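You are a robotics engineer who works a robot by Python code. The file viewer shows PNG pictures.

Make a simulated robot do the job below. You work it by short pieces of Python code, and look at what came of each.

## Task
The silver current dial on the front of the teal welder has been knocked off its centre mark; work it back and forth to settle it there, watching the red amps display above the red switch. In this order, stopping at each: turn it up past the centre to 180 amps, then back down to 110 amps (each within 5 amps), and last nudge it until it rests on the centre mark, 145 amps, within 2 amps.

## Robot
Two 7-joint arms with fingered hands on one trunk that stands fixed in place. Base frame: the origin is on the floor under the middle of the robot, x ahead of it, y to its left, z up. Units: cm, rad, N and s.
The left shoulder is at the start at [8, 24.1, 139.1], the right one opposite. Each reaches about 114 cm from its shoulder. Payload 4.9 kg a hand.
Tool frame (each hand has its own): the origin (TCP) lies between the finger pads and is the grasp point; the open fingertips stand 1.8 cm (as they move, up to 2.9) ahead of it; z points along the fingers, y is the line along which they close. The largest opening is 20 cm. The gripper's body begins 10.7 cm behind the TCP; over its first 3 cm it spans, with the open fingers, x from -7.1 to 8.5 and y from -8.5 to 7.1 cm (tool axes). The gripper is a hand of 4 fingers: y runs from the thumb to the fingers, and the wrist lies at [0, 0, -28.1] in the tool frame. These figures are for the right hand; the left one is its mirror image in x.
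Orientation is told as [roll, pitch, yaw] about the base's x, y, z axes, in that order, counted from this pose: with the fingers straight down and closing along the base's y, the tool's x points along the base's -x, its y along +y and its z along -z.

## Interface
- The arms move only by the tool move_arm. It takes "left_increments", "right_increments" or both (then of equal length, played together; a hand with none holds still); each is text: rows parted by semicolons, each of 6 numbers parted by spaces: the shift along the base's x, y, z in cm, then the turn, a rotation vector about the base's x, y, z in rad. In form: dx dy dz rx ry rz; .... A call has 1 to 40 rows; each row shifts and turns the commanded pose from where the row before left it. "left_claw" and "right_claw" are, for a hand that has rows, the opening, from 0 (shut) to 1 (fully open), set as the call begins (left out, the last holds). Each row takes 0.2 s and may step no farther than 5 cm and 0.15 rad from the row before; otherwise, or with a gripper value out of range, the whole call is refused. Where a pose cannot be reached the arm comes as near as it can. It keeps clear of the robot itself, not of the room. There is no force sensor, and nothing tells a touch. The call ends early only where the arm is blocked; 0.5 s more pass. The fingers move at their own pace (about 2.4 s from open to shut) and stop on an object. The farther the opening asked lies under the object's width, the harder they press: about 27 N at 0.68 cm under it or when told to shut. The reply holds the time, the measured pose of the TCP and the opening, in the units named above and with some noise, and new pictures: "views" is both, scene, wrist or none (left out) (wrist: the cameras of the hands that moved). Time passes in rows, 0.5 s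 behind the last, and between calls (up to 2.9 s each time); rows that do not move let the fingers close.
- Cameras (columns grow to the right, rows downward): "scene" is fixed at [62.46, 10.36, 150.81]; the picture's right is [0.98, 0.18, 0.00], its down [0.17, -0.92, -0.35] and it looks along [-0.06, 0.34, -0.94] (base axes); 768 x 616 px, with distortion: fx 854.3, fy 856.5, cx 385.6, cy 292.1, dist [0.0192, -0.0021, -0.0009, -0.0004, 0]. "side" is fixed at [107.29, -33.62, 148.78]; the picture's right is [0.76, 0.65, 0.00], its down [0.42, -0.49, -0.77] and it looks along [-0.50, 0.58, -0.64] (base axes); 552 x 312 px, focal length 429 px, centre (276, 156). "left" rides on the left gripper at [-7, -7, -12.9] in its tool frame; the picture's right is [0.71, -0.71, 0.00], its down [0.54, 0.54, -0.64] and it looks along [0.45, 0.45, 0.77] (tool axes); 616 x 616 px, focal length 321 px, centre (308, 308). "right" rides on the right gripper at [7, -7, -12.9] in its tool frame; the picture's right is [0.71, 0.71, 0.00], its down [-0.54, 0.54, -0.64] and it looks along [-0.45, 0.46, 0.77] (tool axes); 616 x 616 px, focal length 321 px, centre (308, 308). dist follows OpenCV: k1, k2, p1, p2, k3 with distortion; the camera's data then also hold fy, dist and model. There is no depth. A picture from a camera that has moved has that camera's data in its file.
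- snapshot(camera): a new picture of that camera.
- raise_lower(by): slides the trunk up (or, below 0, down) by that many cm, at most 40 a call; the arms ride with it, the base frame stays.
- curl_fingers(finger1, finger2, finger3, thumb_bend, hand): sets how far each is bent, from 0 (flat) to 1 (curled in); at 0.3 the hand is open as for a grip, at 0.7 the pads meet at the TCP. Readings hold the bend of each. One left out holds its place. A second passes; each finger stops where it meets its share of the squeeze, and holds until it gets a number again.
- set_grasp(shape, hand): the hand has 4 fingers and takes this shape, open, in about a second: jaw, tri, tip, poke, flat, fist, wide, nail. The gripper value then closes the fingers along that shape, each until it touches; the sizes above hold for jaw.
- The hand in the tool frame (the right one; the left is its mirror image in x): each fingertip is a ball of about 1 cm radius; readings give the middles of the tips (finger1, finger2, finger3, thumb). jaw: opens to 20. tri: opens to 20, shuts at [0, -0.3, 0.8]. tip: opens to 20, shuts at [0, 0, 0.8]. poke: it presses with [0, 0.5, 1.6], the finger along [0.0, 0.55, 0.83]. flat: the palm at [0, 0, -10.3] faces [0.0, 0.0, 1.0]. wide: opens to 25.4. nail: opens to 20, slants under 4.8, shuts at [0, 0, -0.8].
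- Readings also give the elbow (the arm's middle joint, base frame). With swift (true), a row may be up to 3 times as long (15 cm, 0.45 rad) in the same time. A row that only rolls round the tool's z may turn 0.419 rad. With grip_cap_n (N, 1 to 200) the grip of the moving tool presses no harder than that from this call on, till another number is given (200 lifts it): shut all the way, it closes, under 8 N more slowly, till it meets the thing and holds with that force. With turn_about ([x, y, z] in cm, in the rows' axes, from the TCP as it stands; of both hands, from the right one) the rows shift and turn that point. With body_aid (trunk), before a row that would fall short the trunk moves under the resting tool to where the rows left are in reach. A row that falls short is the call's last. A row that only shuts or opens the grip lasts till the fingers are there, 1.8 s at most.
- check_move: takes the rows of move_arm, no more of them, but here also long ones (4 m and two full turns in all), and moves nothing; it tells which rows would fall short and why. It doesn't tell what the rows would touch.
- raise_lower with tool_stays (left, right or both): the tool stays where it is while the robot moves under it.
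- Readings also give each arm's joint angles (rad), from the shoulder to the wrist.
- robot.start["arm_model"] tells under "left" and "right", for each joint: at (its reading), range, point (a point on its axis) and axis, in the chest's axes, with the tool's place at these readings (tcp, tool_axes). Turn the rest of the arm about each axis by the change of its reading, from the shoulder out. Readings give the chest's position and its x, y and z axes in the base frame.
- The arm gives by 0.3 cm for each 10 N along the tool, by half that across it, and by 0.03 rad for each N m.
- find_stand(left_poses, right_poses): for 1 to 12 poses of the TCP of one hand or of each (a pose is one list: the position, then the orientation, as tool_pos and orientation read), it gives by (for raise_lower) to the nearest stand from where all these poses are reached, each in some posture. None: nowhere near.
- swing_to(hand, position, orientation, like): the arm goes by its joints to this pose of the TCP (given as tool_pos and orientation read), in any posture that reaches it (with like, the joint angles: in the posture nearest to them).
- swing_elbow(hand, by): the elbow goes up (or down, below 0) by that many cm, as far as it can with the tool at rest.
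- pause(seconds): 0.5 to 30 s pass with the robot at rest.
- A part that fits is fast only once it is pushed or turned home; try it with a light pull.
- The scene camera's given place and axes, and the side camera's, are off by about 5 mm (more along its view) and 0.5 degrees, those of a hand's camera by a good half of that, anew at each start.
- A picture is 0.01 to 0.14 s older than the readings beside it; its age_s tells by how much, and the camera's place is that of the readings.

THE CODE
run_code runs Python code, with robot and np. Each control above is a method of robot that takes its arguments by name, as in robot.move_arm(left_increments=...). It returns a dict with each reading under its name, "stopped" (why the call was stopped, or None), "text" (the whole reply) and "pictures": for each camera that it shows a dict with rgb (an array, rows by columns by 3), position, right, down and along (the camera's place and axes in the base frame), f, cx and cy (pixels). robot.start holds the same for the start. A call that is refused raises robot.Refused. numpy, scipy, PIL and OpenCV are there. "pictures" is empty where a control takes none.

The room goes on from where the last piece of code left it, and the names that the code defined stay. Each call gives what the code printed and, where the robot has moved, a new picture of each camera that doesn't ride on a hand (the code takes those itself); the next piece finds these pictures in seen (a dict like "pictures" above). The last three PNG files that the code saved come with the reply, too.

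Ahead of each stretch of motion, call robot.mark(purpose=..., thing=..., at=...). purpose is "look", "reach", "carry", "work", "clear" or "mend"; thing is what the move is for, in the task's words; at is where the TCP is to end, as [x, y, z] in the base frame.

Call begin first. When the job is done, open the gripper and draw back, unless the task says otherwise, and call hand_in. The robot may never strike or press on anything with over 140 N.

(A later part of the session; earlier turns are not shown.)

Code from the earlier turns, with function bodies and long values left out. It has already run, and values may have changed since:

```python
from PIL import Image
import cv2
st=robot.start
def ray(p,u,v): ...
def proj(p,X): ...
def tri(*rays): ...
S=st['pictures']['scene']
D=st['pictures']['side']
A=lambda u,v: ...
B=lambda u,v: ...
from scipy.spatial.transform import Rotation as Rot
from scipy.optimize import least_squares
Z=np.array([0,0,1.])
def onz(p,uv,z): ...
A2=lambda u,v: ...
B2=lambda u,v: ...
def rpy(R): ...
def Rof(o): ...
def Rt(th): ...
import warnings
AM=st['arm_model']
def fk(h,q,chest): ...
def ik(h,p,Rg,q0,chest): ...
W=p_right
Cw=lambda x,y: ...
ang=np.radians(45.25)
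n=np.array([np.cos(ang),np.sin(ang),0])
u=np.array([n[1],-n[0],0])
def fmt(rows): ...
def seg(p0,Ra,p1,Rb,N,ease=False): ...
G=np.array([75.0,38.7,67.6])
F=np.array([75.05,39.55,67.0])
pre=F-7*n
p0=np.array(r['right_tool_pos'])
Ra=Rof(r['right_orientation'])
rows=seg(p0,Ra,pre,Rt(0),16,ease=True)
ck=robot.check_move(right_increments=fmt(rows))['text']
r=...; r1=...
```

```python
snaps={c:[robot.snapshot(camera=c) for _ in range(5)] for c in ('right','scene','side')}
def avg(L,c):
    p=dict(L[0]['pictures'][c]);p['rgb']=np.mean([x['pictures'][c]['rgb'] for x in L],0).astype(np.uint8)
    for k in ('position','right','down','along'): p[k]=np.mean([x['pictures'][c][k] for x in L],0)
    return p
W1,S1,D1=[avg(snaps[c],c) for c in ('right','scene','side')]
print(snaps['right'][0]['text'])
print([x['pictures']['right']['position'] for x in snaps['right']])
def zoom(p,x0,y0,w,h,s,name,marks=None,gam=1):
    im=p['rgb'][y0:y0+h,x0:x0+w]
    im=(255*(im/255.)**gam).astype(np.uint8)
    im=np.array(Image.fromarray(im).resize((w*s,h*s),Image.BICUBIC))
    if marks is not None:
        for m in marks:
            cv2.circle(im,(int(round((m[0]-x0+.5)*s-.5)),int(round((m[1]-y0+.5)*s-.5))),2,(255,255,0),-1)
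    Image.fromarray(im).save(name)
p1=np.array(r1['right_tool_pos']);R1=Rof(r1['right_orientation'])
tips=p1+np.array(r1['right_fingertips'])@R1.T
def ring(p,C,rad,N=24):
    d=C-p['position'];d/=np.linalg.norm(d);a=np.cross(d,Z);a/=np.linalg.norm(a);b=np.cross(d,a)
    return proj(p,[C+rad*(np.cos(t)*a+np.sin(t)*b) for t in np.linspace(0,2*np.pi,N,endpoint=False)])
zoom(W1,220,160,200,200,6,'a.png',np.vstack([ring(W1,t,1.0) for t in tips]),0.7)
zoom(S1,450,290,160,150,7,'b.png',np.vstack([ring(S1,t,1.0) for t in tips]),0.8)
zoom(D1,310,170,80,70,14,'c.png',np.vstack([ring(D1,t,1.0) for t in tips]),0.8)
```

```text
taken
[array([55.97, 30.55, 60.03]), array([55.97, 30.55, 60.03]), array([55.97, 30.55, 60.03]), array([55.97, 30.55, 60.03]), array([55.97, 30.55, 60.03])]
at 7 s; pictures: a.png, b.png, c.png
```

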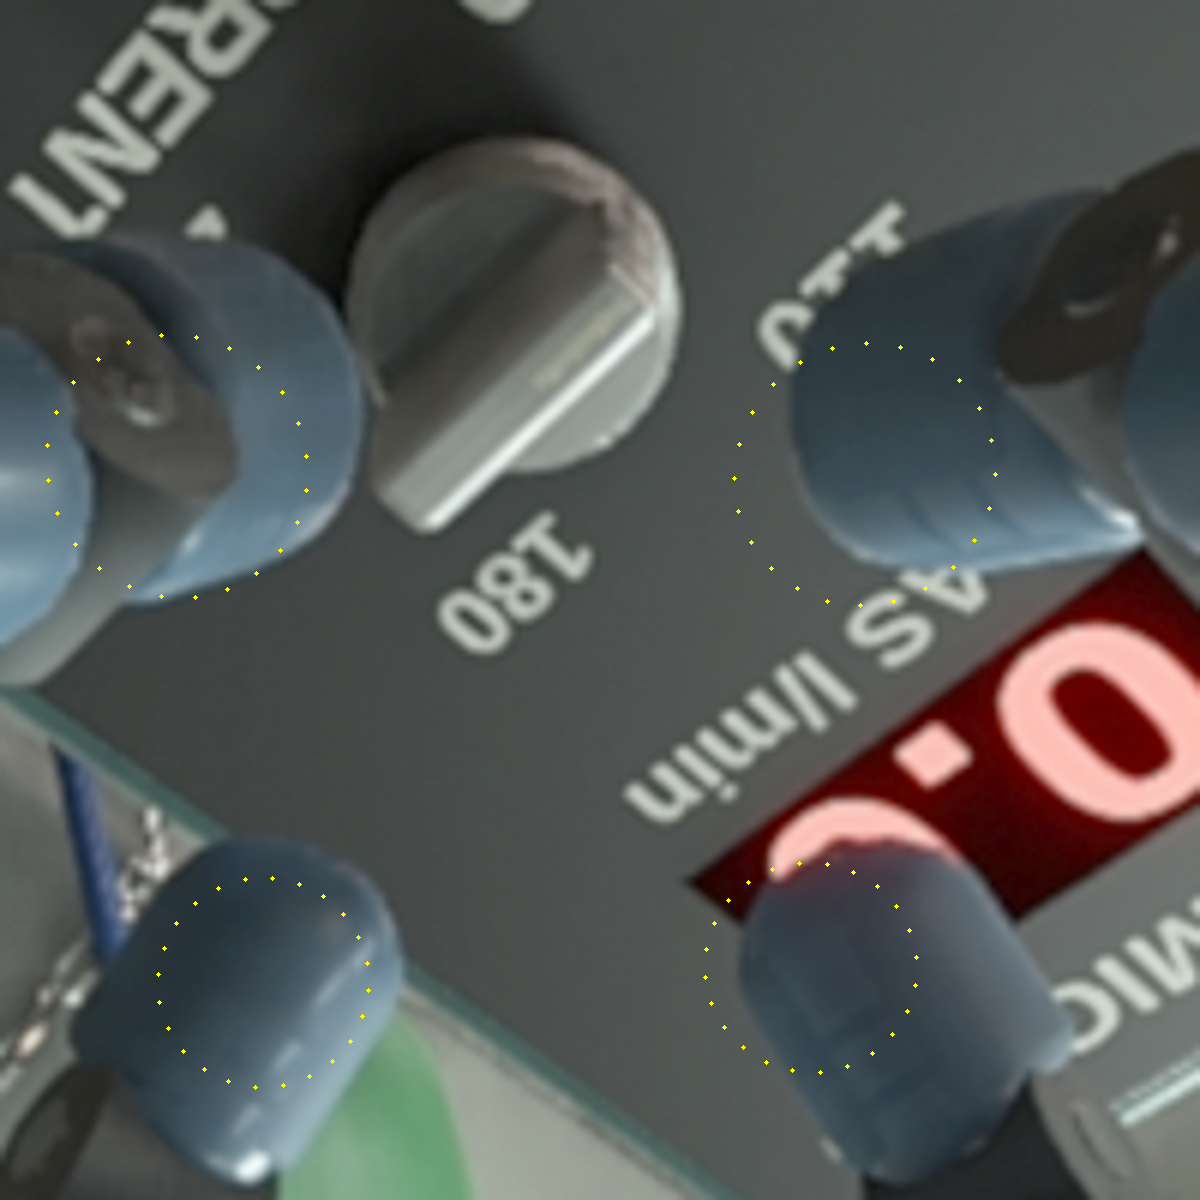

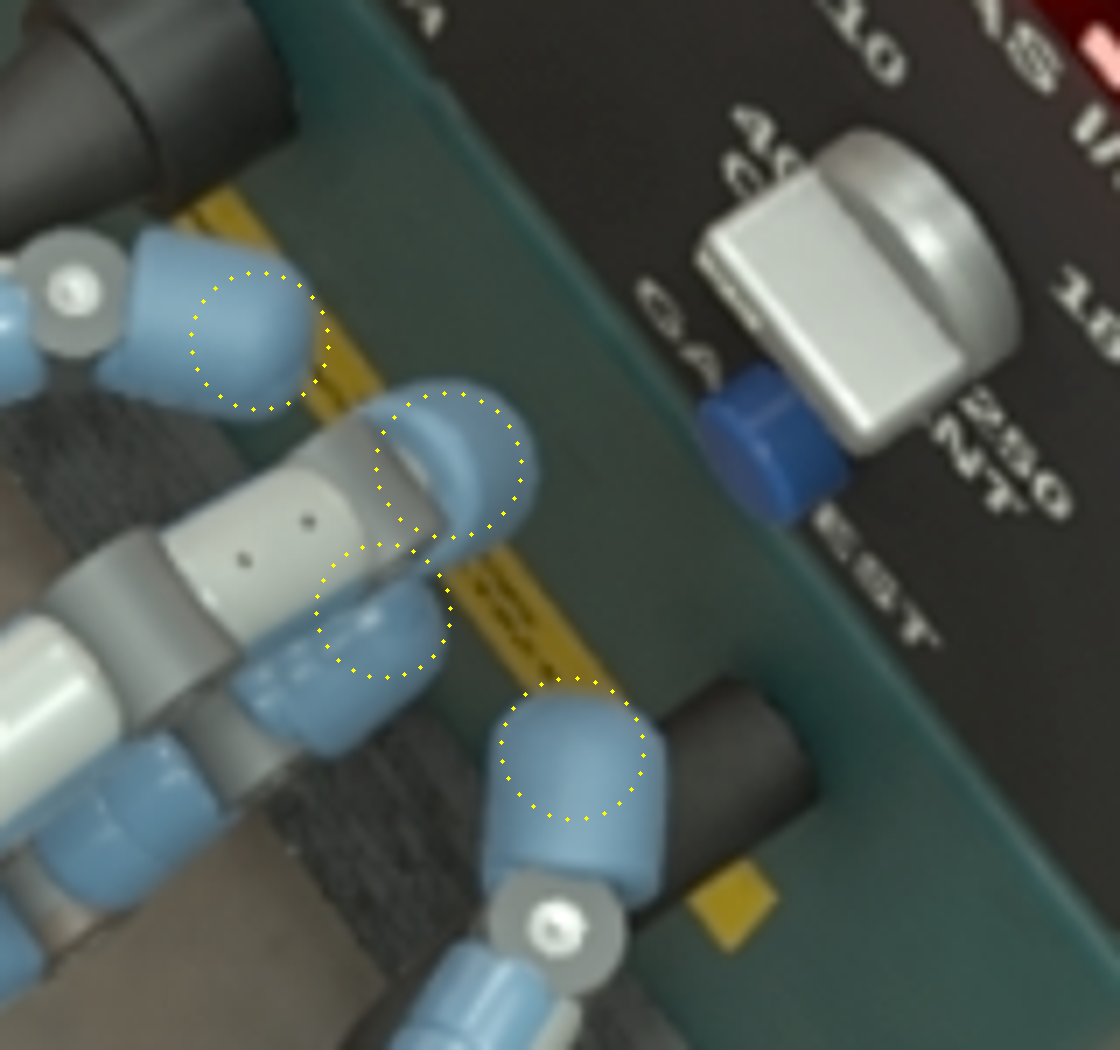

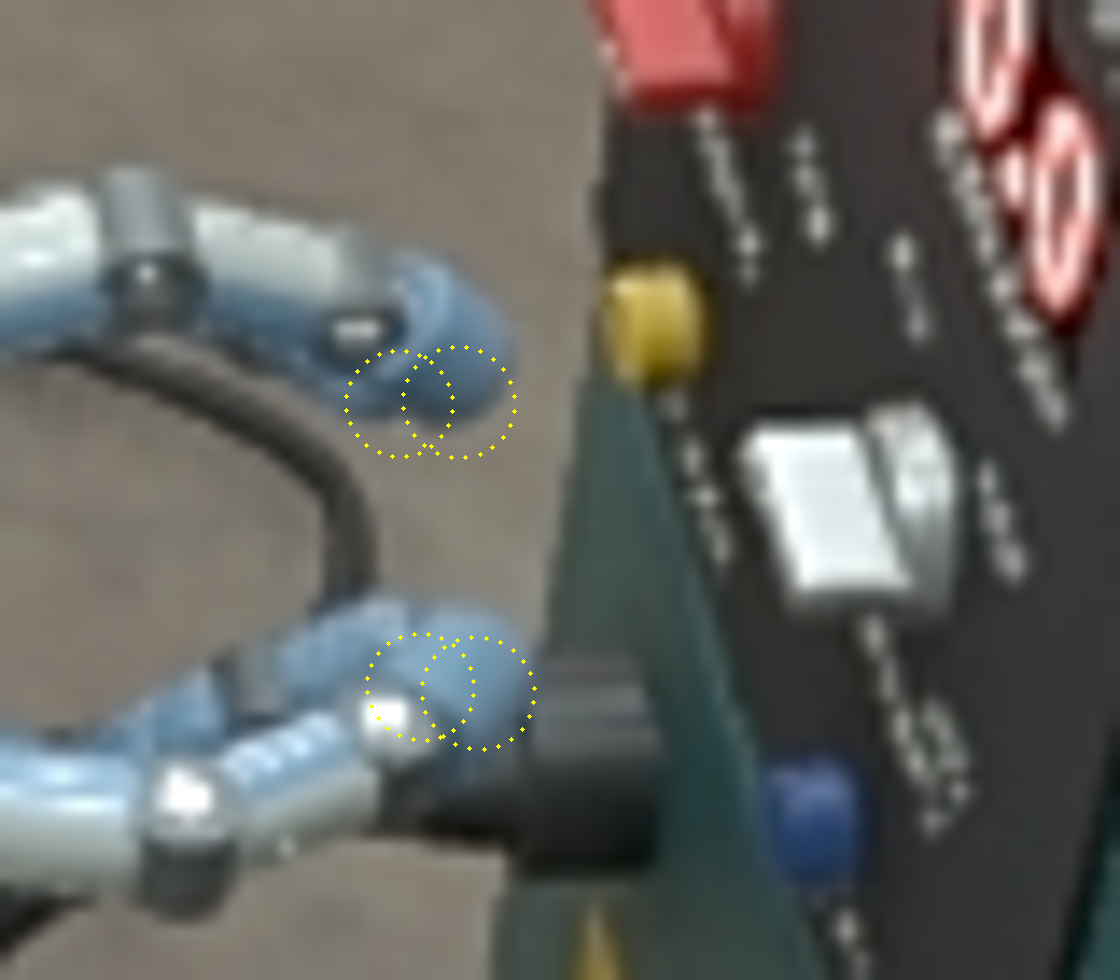

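```python
z_=lambda x0,y0,s:(lambda a,b:(x0+(a+.5)/s-.5,y0+(b+.5)/s-.5))
w6=z_(220,160,6);w2=z_(0,0,2);s7=z_(450,290,7);d14=z_(310,170,14)
obs={ # name: [(cam,uv,sigma)]
'dot':[('W1',w6(933,755),1),('S',A(674,474),.5),('D',B(375,435),.6)],
'0a':[('W1',w6(1112,722),1),('S',A(628,378),.5),('D',B(366,373),.6)],
'180':[('W1',w6(515,585),1),('S',A(676,632),.5),('D',B(369,584),.6)],
'BR':[('W1',w2(143,329),1.5),('S',A(678,972),.7),('D',B(355,945),.8),('W0',Cw(688,452),.7)],
'ON':[('W1',w2(818,218),1.5),('S',A(358,312),.5),('D',B(288,441),.6)],
'OFF':[('W1',w2(1018,199),2),('S',A(275,120),.5),('D',B(272,307),.6)],
'g1':[('W1',w6(685,882),1),('S',A(788,627),.7)],
'g2':[('W1',w2(877,563),1),('S',A(594,275),.7)],
'blue':[('W1',w2(398,240),1),('S',s7(742,465),.6),('D',d14(790,825),.8),('W0',Cw(498,383),.7)],
'barc':[('W1',w6(520,402),1),('S',s7(783,345),.5),('D',d14(772,520),.5)],
'bLT':[('W1',w6(655,316),1),('S',s7(712,237),.6),('D',d14(752,436),.6)],
'bRT':[('W1',w6(430,532),1),('S',s7(865,428),.6),('D',d14(800,585),.6)],
}
tipobs=[('W1',0,w6(952,412),2),('W1',1,w6(870,968),2),('W1',2,w6(273,968),2),('W1',3,w6(202,412),2),
('S',0,s7(238,335),1),('S',1,s7(452,465),1),('S',2,s7(577,775),1),('S',3,s7(367,618),1.5),('D',1,d14(450,360),.8),('D',2,d14(473,672),.8)]
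onp=['dot','0a','180','BR','ON','OFF','g1','g2']
base={'S':S1,'D':D1,'W1':W1,'W0':p_right}
def adj(p,x):
    M=np.stack([p['right'],p['down'],p['along']],1);U,_,Vt=np.linalg.svd(M);M=U@Vt
    M2=M@Rot.from_rotvec(x[3:]).as_matrix();q=dict(p)
    q['position']=p['position']+M@x[:3];q['right'],q['down'],q['along']=M2.T;return q
names=list(obs)
X0=np.array([tri(*[ray(base[c],*uv) for c,uv,_ in obs[k]])[0] for k in names])
# tool pose from the camera's pose and the reading
dirs=np.array([[1,0,0],[0,1,0],[-1,0,0],[0,-1,0.]])
def cams(x): return {'S':adj(S1,x[:6]),'D':adj(D1,x[6:12]),'W1':adj(W1,x[12:18]),'W0':adj(p_right,x[12:18])}
def res(x):
    C=cams(x);X=x[22:].reshape(-1,3);o=[]
    for k,Xk in zip(names,X):
        for c,uv,sg in obs[k]: o+=list((proj(C[c],Xk)[0]-uv)/sg)
        if k in onp: o.append((Xk@np.array([np.cos(x[18]),np.sin(x[18]),0])-x[19]-(np.array([77.3,41,0])@np.array([np.cos(x[18]),np.sin(x[18]),0])))/.05)
    for c,i,uv,sg in tipobs:
        T=p1+R1@(dirs[i]*(3.76+x[20])+[0,0,.8+x[21]]);o+=list((proj(C[c],T)[0]-uv)/sg)
    o+=list(x[:6]/np.r_[.5,.5,.8,.009,.009,.009])+list(x[6:12]/np.r_[.5,.5,.8,.009,.009,.009])+list(x[12:18]/np.r_[.3,.3,.3,.005,.005,.005])
    o+=[(x[18]-ang)/.005,x[20]/.3,x[21]/.2]
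    return np.array(o)
s=least_squares(res,np.r_[np.zeros(18),ang,0,0,0,X0.ravel()]);x=s.x
print('cost',s.cost,len(s.fun)-len(x),np.abs(s.fun).max())
print(x[:6],x[6:12],x[12:18],np.degrees(x[18]),x[19:22])
cov=np.linalg.inv(s.jac.T@s.jac);sd_=np.sqrt(np.diag(cov))[22:].reshape(-1,3)
Xb=dict(zip(names,x[22:].reshape(-1,3)));C=cams(x);xcal=x.copy()
for k,e in zip(names,sd_): print(k,Xb[k],'tool',R1.T@(Xb[k]-p1),e)
```

```text
cost 12.096201054324169 63 1.5090112179048174
[ 0.281 -0.047 -0.215  0.002 -0.002 -0.   ] [ 0.139  0.222  0.002 -0.002  0.002  0.007] [-0.256  0.238  0.261  0.002 -0.008 -0.002] 45.37695953032736 [0.659 0.269 0.084]
dot [78.018 41.174 75.853] tool [-1.213  8.86  10.28 ] [0.128 0.108 0.112]
0a [76.455 42.746 77.256] tool [ 1.002 10.265 10.295] [0.124 0.114 0.118]
180 [79.719 39.555 69.571] tool [-3.555  2.576 10.329] [0.131 0.105 0.095]
BR [84.16  35.197 53.092] tool [ -9.76  -13.91   10.364] [0.151 0.109 0.145]
ON [71.165 47.973 66.627] tool [ 8.45  -0.357 10.273] [0.115 0.145 0.105]
OFF [67.935 51.183 70.562] tool [12.999  3.583 10.275] [0.117 0.164 0.125]
g1 [81.093 38.182 75.146] tool [-5.503  8.149 10.324] [0.142 0.102 0.12 ]
g2 [75.049 44.145 79.421] tool [ 2.983 12.432 10.297] [0.125 0.122 0.139]
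blue [76.468 40.447 58.015] tool [-0.608 -8.978  8.669] [0.13  0.122 0.108]
barc [75.532 39.566 66.736] tool [-0.573 -0.256  7.386] [0.119 0.11  0.084]
bLT [74.275 40.871 67.089] tool [1.238 0.099 7.426] [0.12  0.117 0.084]
bRT [76.824 38.299 67.145] tool [-2.383  0.151  7.397] [0.126 0.107 0.086]
at 7 s; pictures: none, as the robot has not moved
```

```python
F=Xb['barc'].copy();F[2]-=0.03
G=F-0.15*n
robot.mark(purpose='reach',thing='silver current dial',at=[float(v) for v in G])
d=G-p1;dn=(d@n)*n;dl=d-dn
rows=[np.r_[dn*a+dl*b,0,0,0] for a,b in zip([.2,.3,.25,.15,.1],[.35,.4,.25,0,0])]
r=robot.move_arm(right_increments=fmt(rows),views='both');print(r['text'],G)
def look(r,extra=None):
    Wc=adj(r['pictures']['right'],xcal[12:18]);Sc=adj(r['pictures']['scene'],xcal[:6]);Dc=adj(r['pictures']['side'],xcal[6:12])
    zoom(Wc,210,180,200,200,5,'a.png',proj(Wc,[F]),0.7)
    zoom(Sc,460,130,190,270,4,'b.png',proj(Sc,[F]),0.9)
    zoom(Dc,330,170,70,70,12,'c.png',proj(Dc,[F]),0.8)
look(r)
```

```text
time_s: 9.4
left_tool_pos: [37.13, 45.52, 58.95]
left_orientation: [-0.002, 0.001, -0.001]
left_gripper_width: 19.97
left_shape: jaw
left_bend: [0.3, 0.3, 0.3, 0.3]
left_fingertips: [[-10.98, 0.0, 0.8], [-0.01, 11.09, 0.8], [10.97, -0.04, 0.72], [-0.05, -10.96, 0.8]]
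left_joint angles: [0.527, -0.173, 0.096, 2.154, 0.019, -1.983, 0.958]
left_elbow: [4.62, 22.51, 74.53]
right_tool_pos: [75.57, 39.25, 66.49]
right_orientation: [1.568, 0.0, -0.783]
right_gripper_width: 5.62
right_shape: jaw
right_bend: [0.59, 0.59, 0.59, 0.58]
right_fingertips: [[3.71, -0.04, 0.8], [0.08, 3.69, 0.84], [-3.71, 0.1, 0.78], [-0.03, -3.85, 0.84]]
right_joint angles: [-0.377, 0.62, -0.888, 0.754, 1.012, 0.398, -0.478]
right_elbow: [32.97, -10.86, 84.57]
right joints allow a turn about the tool's z of: [3.491, -3.491]
trunk travel left (down, up): [-20.8, 63.2]
chest position: [0.3, 0.15, 119.29]
chest axes: [[1.0, 0.0, -0.003], [0.0, 1.0, -0.0018], [0.003, 0.0018, 1.0]] [75.426 39.46  66.706]
Traceback (most recent call last):
  File "code9", line 13, in <module>
    look(r)
    ~~~~^^^
  File "code9", line 9, in look
    Wc=adj(r['pictures']['right'],xcal[12:18]);Sc=adj(r['pictures']['scene'],xcal[:6]);Dc=adj(r['pictures']['side'],xcal[6:12])
                                                                                              ~~~~~~~~~~~~~^^^^^^^^
KeyError: 'side'
at 9 s; pictures: scene, side
```

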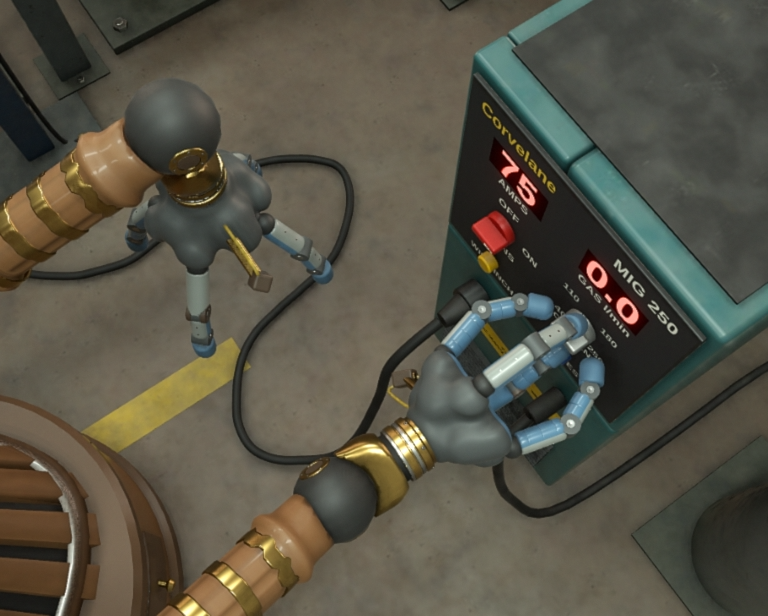

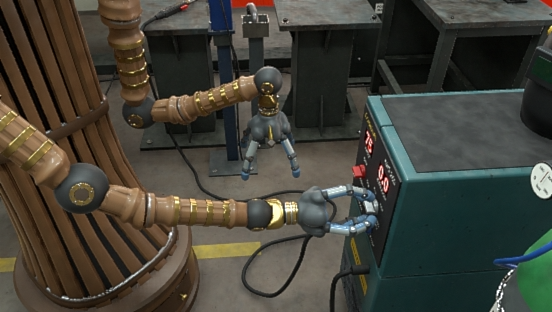

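```python
def look(r):
    Wc=adj(robot.snapshot(camera='right')['pictures']['right'],xcal[12:18]);Sc=adj(robot.snapshot(camera='scene')['pictures']['scene'],xcal[:6]);Dc=adj(robot.snapshot(camera='side')['pictures']['side'],xcal[6:12])
    M=[F,Xb['bLT'],Xb['bRT'],Xb['dot'],Xb['180'],Xb['blue']]
    zoom(Wc,210,150,200,200,5,'a.png',proj(Wc,M),0.7)
    zoom(Sc,460,130,190,270,4,'b.png',proj(Sc,M),0.9)
    zoom(Dc,330,170,70,70,12,'c.png',proj(Dc,M),0.8)
    return Wc,Sc,Dc
W2,S2,D2=look(r)
Rn=Rof(r['right_orientation']);pn=np.array(r['right_tool_pos'])
print('bar front in tool',Rn.T@(F-pn))
Wraw=r['pictures']['right'];print('tcp from cam',Wraw['position']-Rn@np.array([7,-7,-12.9]), W1['position']-R1@np.array([7,-7,-12.9]),p1)
```

```text
bar front in tool [0.25  0.216 0.197]
tcp from cam [75.745 39.39  66.534] [70.021 34.774 67.04 ] [69.92 34.73 66.99]
at 9 s; pictures: a.png, b.png, c.png
```

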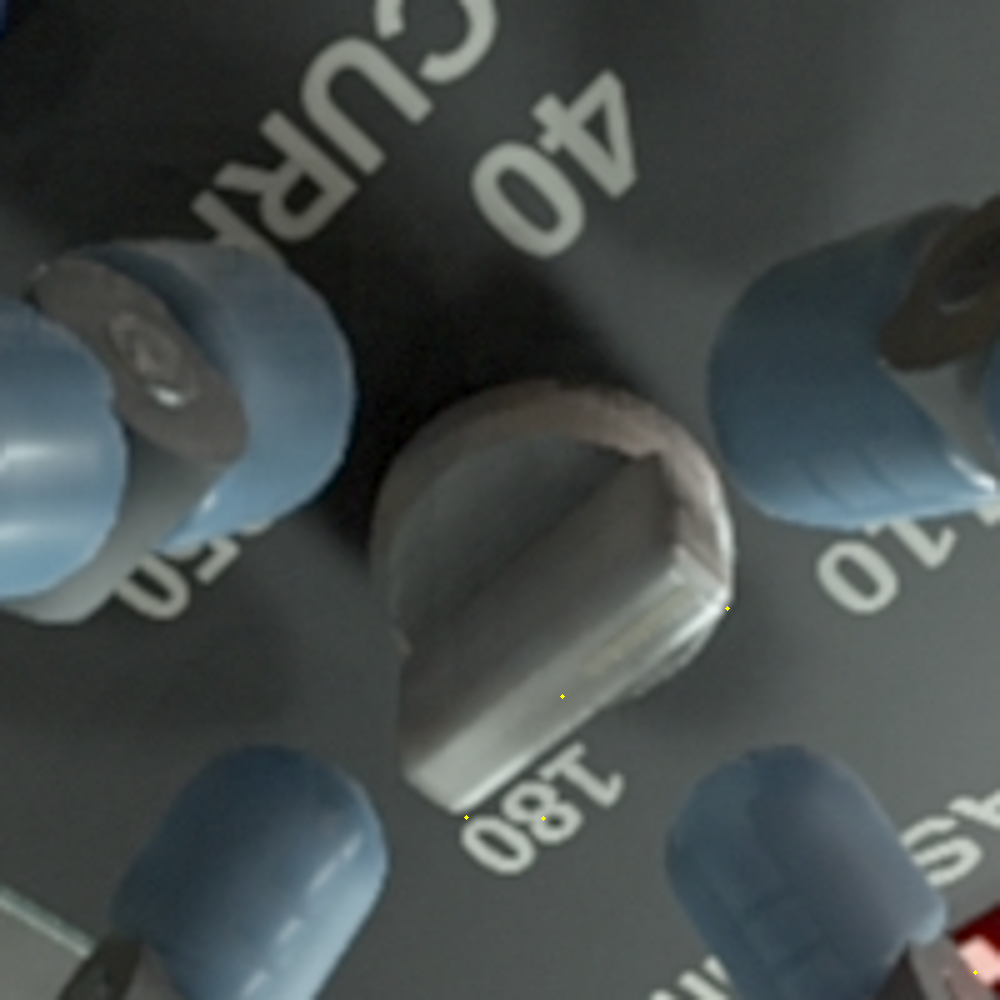

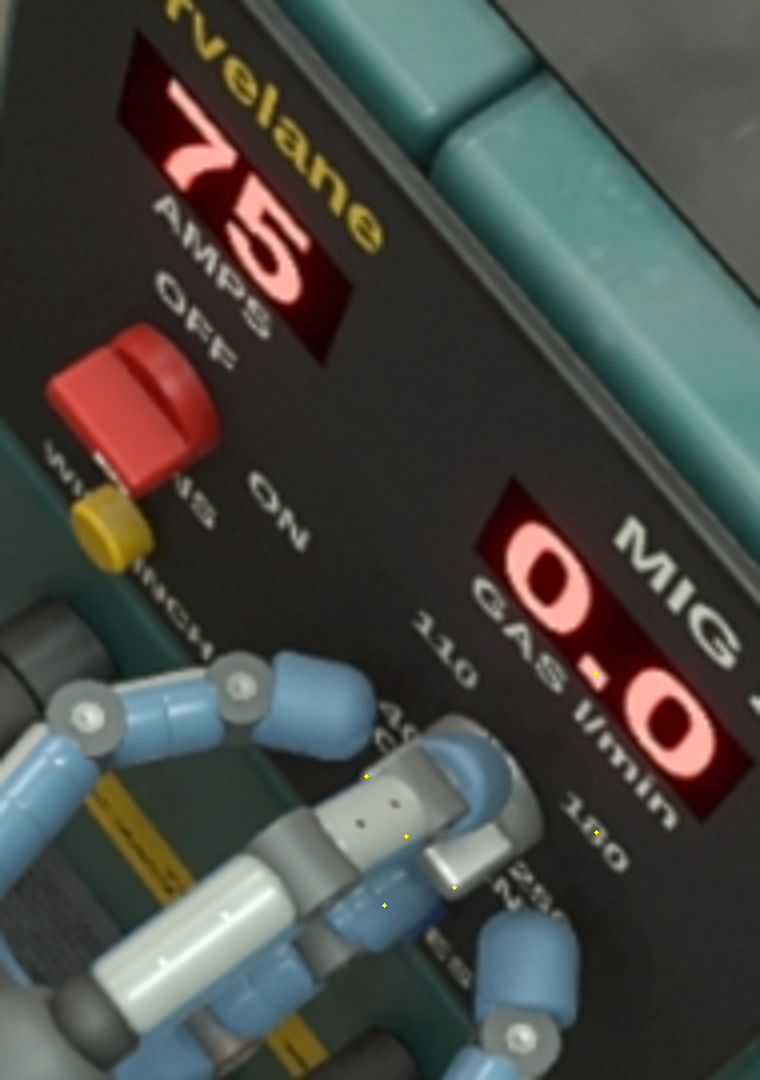

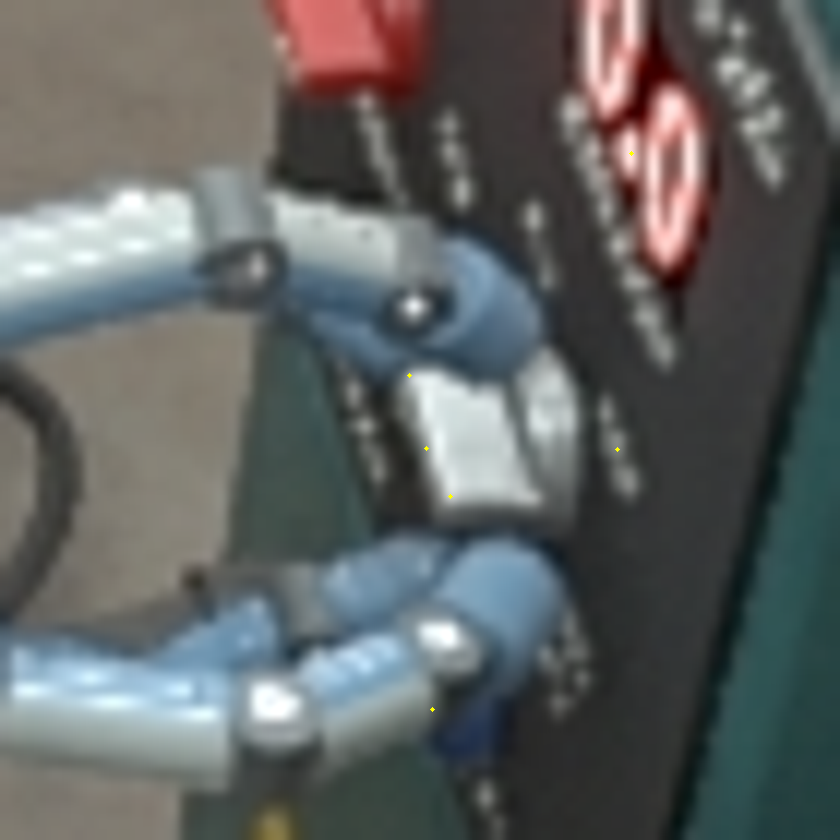

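```python
corr=Rn@np.array([0.28,0.18,0.08])
robot.mark(purpose='reach',thing='silver current dial',at=[float(v) for v in pn+corr])
r=robot.move_arm(right_increments=fmt([np.r_[corr,0,0,0]]+[np.zeros(6)]*4),right_claw=0.0,grip_cap_n=14,views='none')
def show(r):
    for k in r:
        if k.startswith('right') or k in('stopped','time_s'): print(k,r[k])
    Rn=Rof(r['right_orientation']);pn=np.array(r['right_tool_pos'])
    print('roll deg',np.degrees(np.arctan2(Rn[:,1]@u,Rn[2,1])),'offset u,z,n',(pn-F)@u,(pn-F)[2],(pn-F)@n,'tilt',Rn[:,2]@u,Rn[2,2])
show(r);look(r);
```

```text
stopped None
time_s 10.9
right_tool_pos [75.4, 39.59, 66.78]
right_orientation [1.57, 0.0, -0.781]
right_gripper_width 2.37
right_shape jaw
right_bend [0.63, 0.67, 0.62, 0.67]
right_fingertips [[2.84, -0.02, 0.84], [0.01, 1.78, 0.84], [-3.05, -0.06, 0.96], [0.01, -1.77, 0.71]]
right_joint angles [-0.382, 0.62, -0.881, 0.759, 1.016, 0.394, -0.489]
right_elbow [33.14, -10.57, 84.45]
right joints allow a turn about the tool's z of [3.491, -3.491]
roll deg -1.5896281060536747e-06 offset u,z,n -0.11052179755770226 0.07408269779229215 -0.0759567479895268 tilt -3.4840256408714795e-05 -0.0007963267107332639
at 11 s; pictures: scene, side, a.png, b.png, c.png
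```

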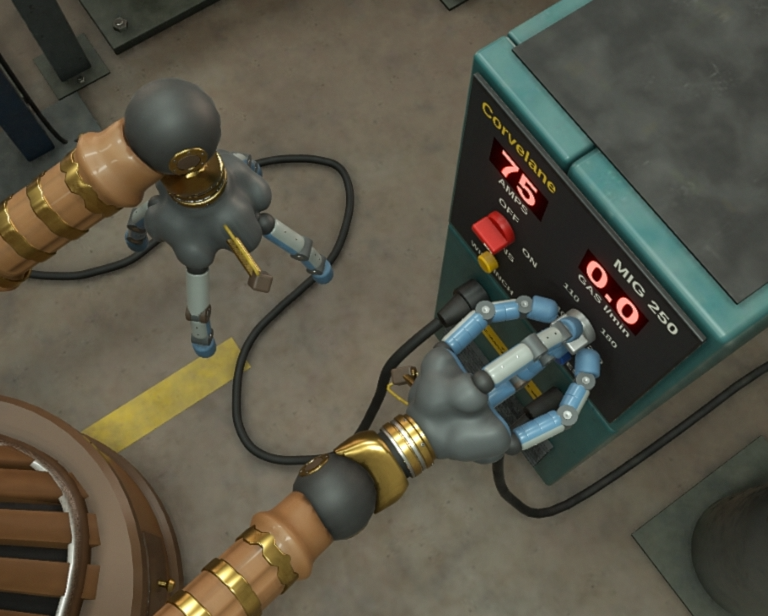

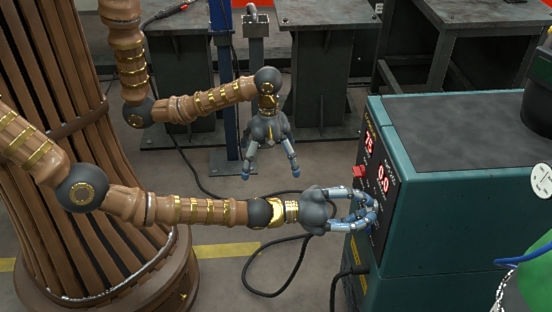

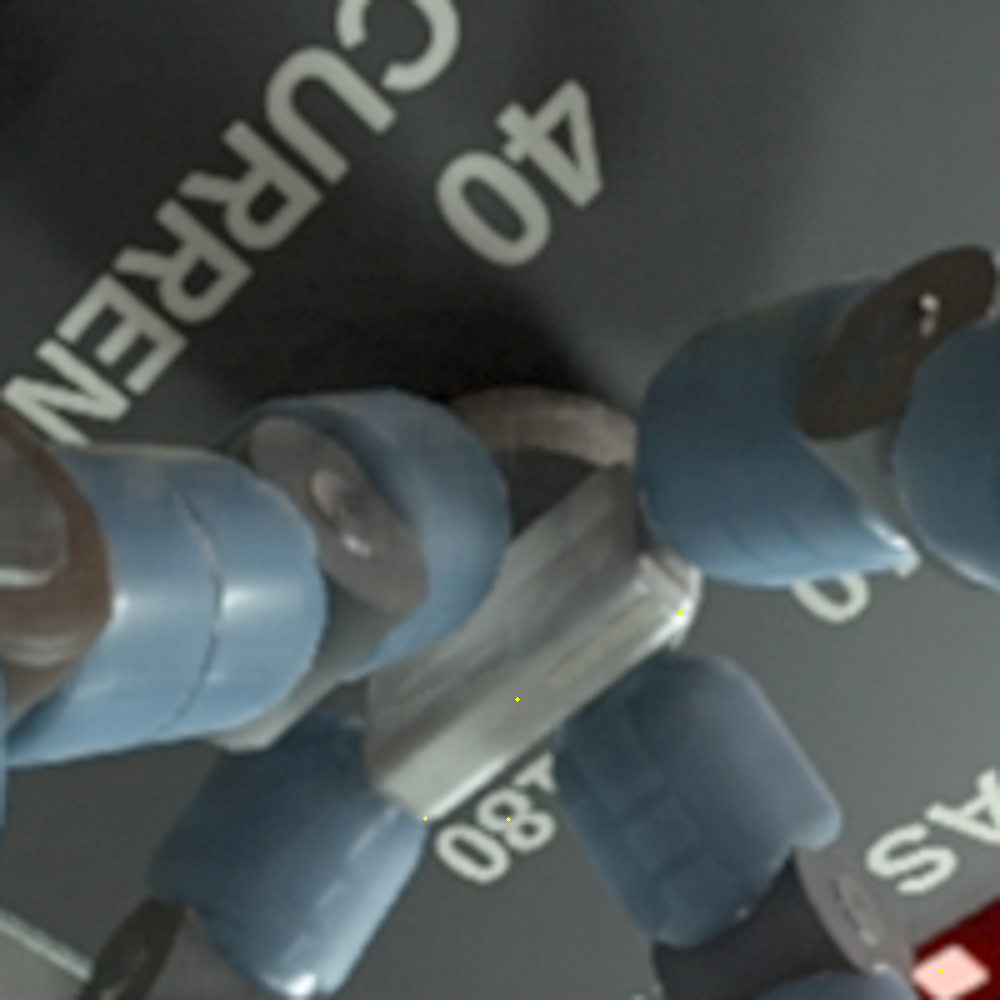

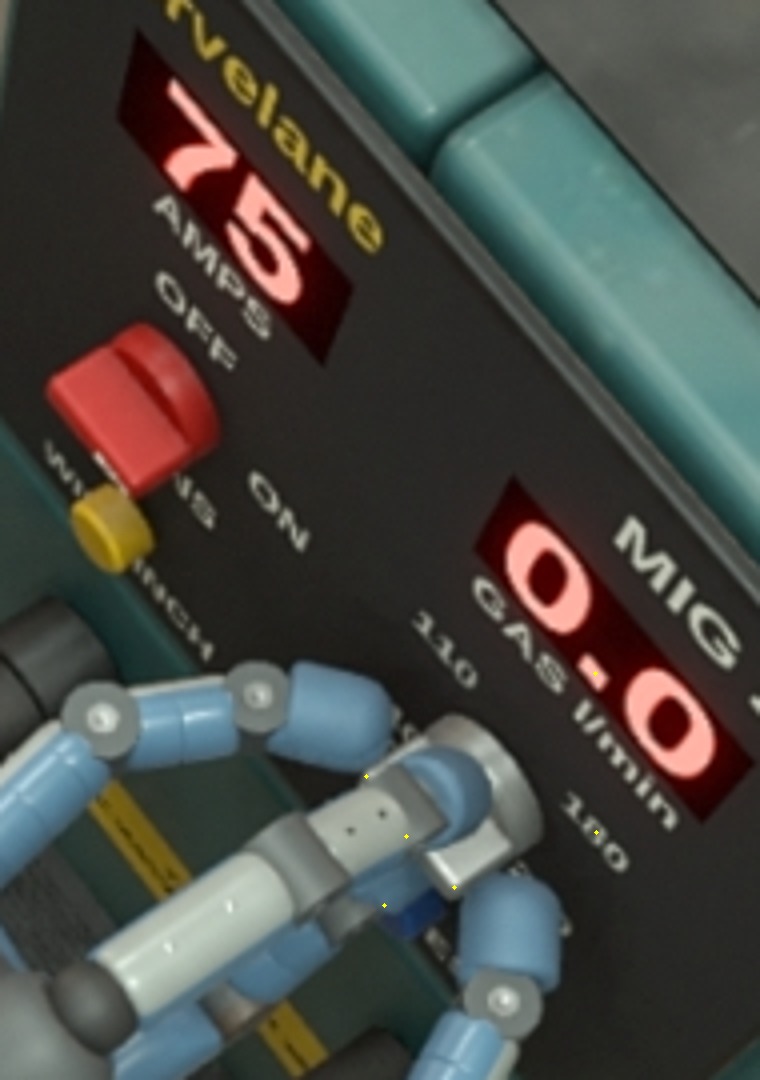

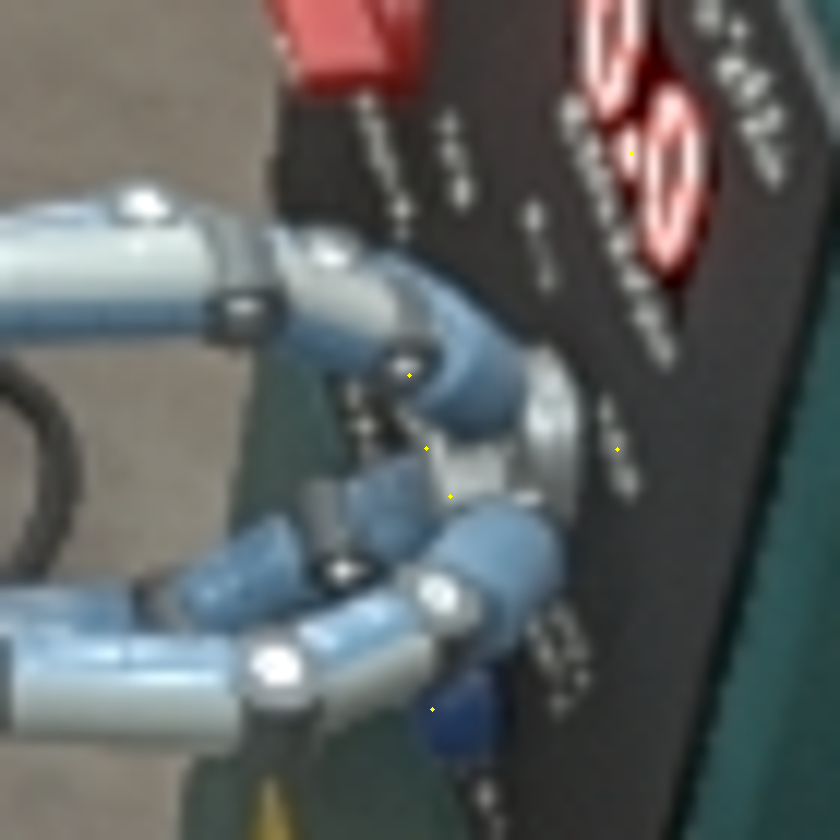

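```python
def turn(deg,N,hold=2):
    s=np.linspace(0,1,N+1);s=0.5*s+0.5*(3*s**2-2*s**3)
    rows=[np.r_[0,0,0,n*np.radians(deg)*d] for d in np.diff(s)]+[np.zeros(6)]*hold
    ck=robot.check_move(right_increments=fmt(rows))['text']
    assert ck.startswith('every row'),ck
    r=robot.move_arm(right_increments=fmt(rows),views='none');show(r);look(r);return r
robot.mark(purpose='work',thing='silver current dial',at=[75.4,39.6,66.8])
r=turn(135,20)
```

```text
stopped None
time_s 15.9
right_tool_pos [75.53, 39.45, 66.88]
right_orientation [-1.564, 0.787, 2.359]
right_gripper_width 1.76
right_shape jaw
right_bend [0.64, 0.69, 0.63, 0.68]
right_fingertips [[2.59, 0.0, 0.66], [-0.08, 1.34, 0.68], [-2.8, -0.02, 0.84], [-0.03, -1.14, 0.64]]
right_joint angles [-0.307, 0.681, -1.129, 0.777, 1.309, 0.459, 1.752]
right_elbow [34.92, -11.58, 85.83]
right joints allow a turn about the tool's z of [1.222, -5.934]
roll deg 134.90868454739152 offset u,z,n 0.08036436269715759 0.17408269779228647 -0.08386078639751449 tilt 0.006371154406181789 -0.004797987672671964
at 16 s; pictures: scene, side, a.png, b.png, c.png
```

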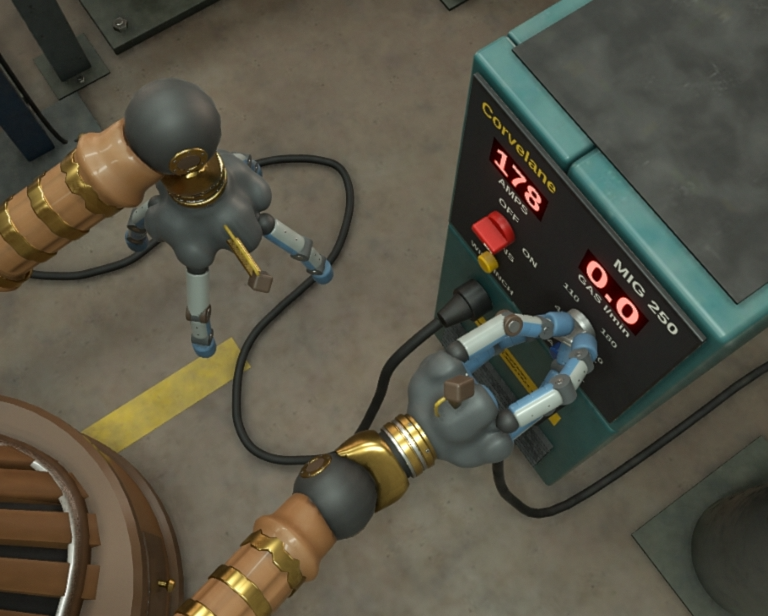

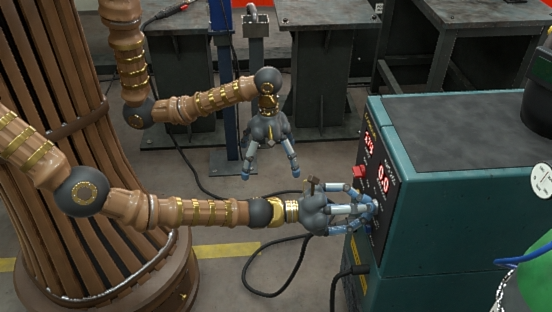

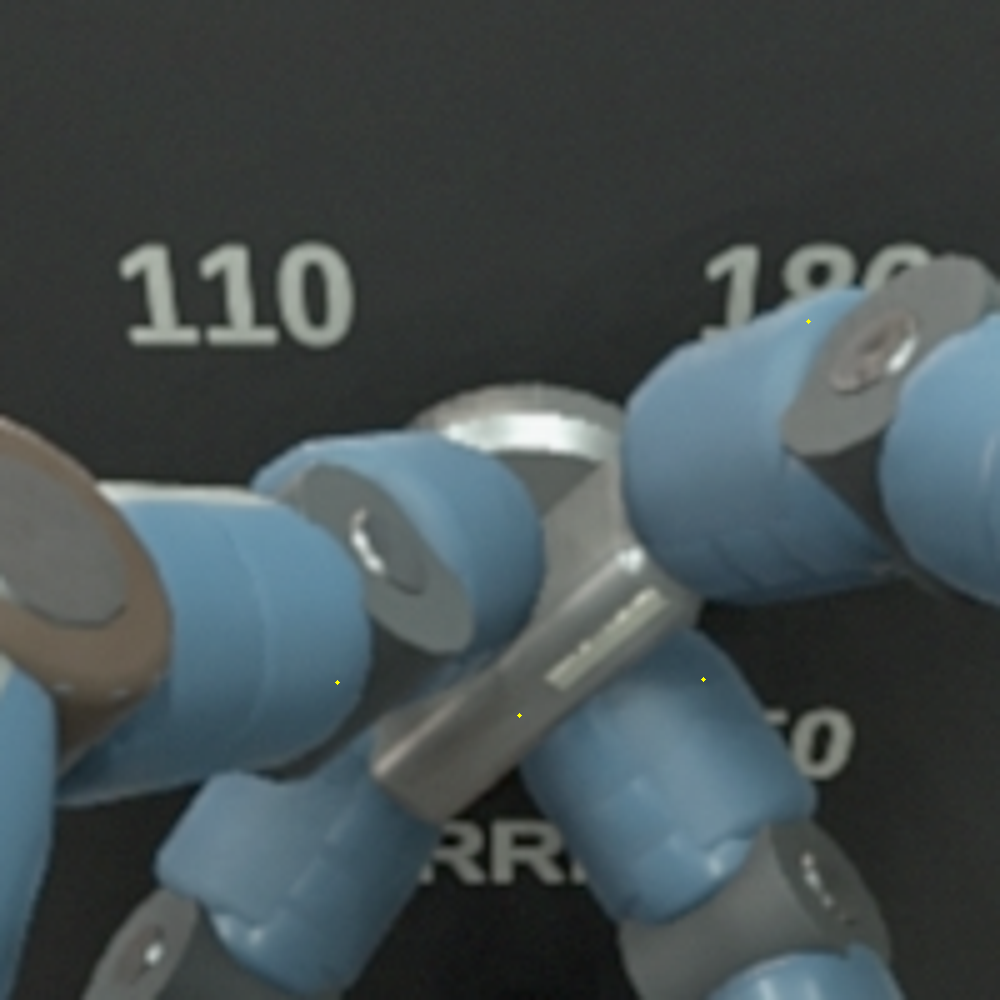

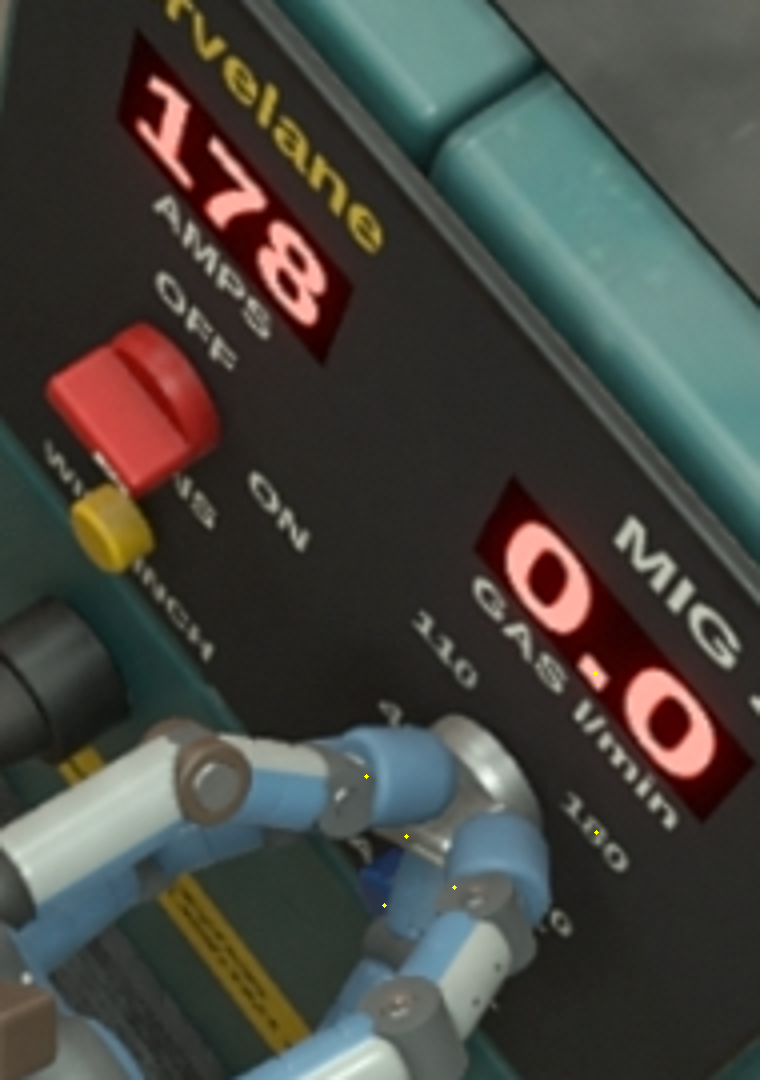

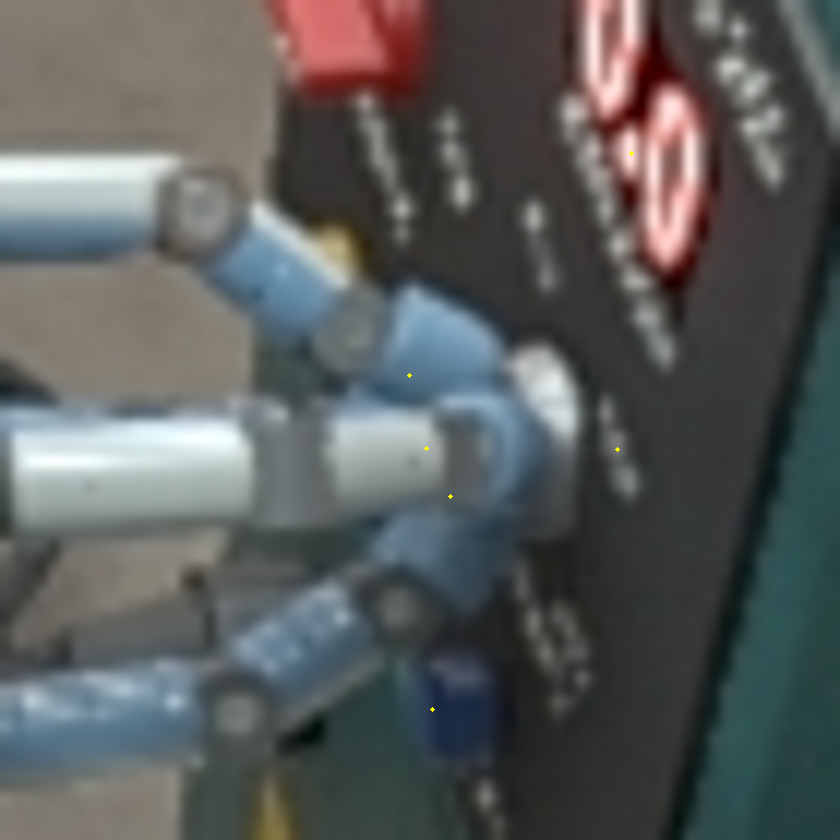

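```python
robot.mark(purpose='work',thing='silver current dial',at=[75.4,39.6,66.8])
robot.pause(seconds=1.0)
hold180=robot.snapshot(camera='scene')['pictures']['scene']
r=turn(-90,14)
Image.fromarray(hold180['rgb'][130:230,470:570]).resize((400,400),Image.BICUBIC).save('c.png')
```

```text
stopped None
time_s 20.3
right_tool_pos [75.56, 39.6, 66.79]
right_orientation [1.573, 0.79, -0.781]
right_gripper_width 1.76
right_shape jaw
right_bend [0.64, 0.69, 0.63, 0.68]
right_fingertips [[2.5, 0.11, 0.62], [-0.08, 1.27, 0.74], [-2.71, -0.05, 0.79], [0.04, -1.21, 0.8]]
right_joint angles [-0.344, 0.642, -0.993, 0.771, 1.15, 0.422, 0.244]
right_elbow [33.86, -10.89, 84.92]
right joints allow a turn about the tool's z of [2.793, -4.363]
roll deg 45.26366889415017 offset u,z,n -0.003932284702537289 0.08408269779229727 0.043787461679657164 tilt 0.0015305450218088936 0.001551043807282687
at 20 s; pictures: scene, side, a.png, b.png, c.png
```

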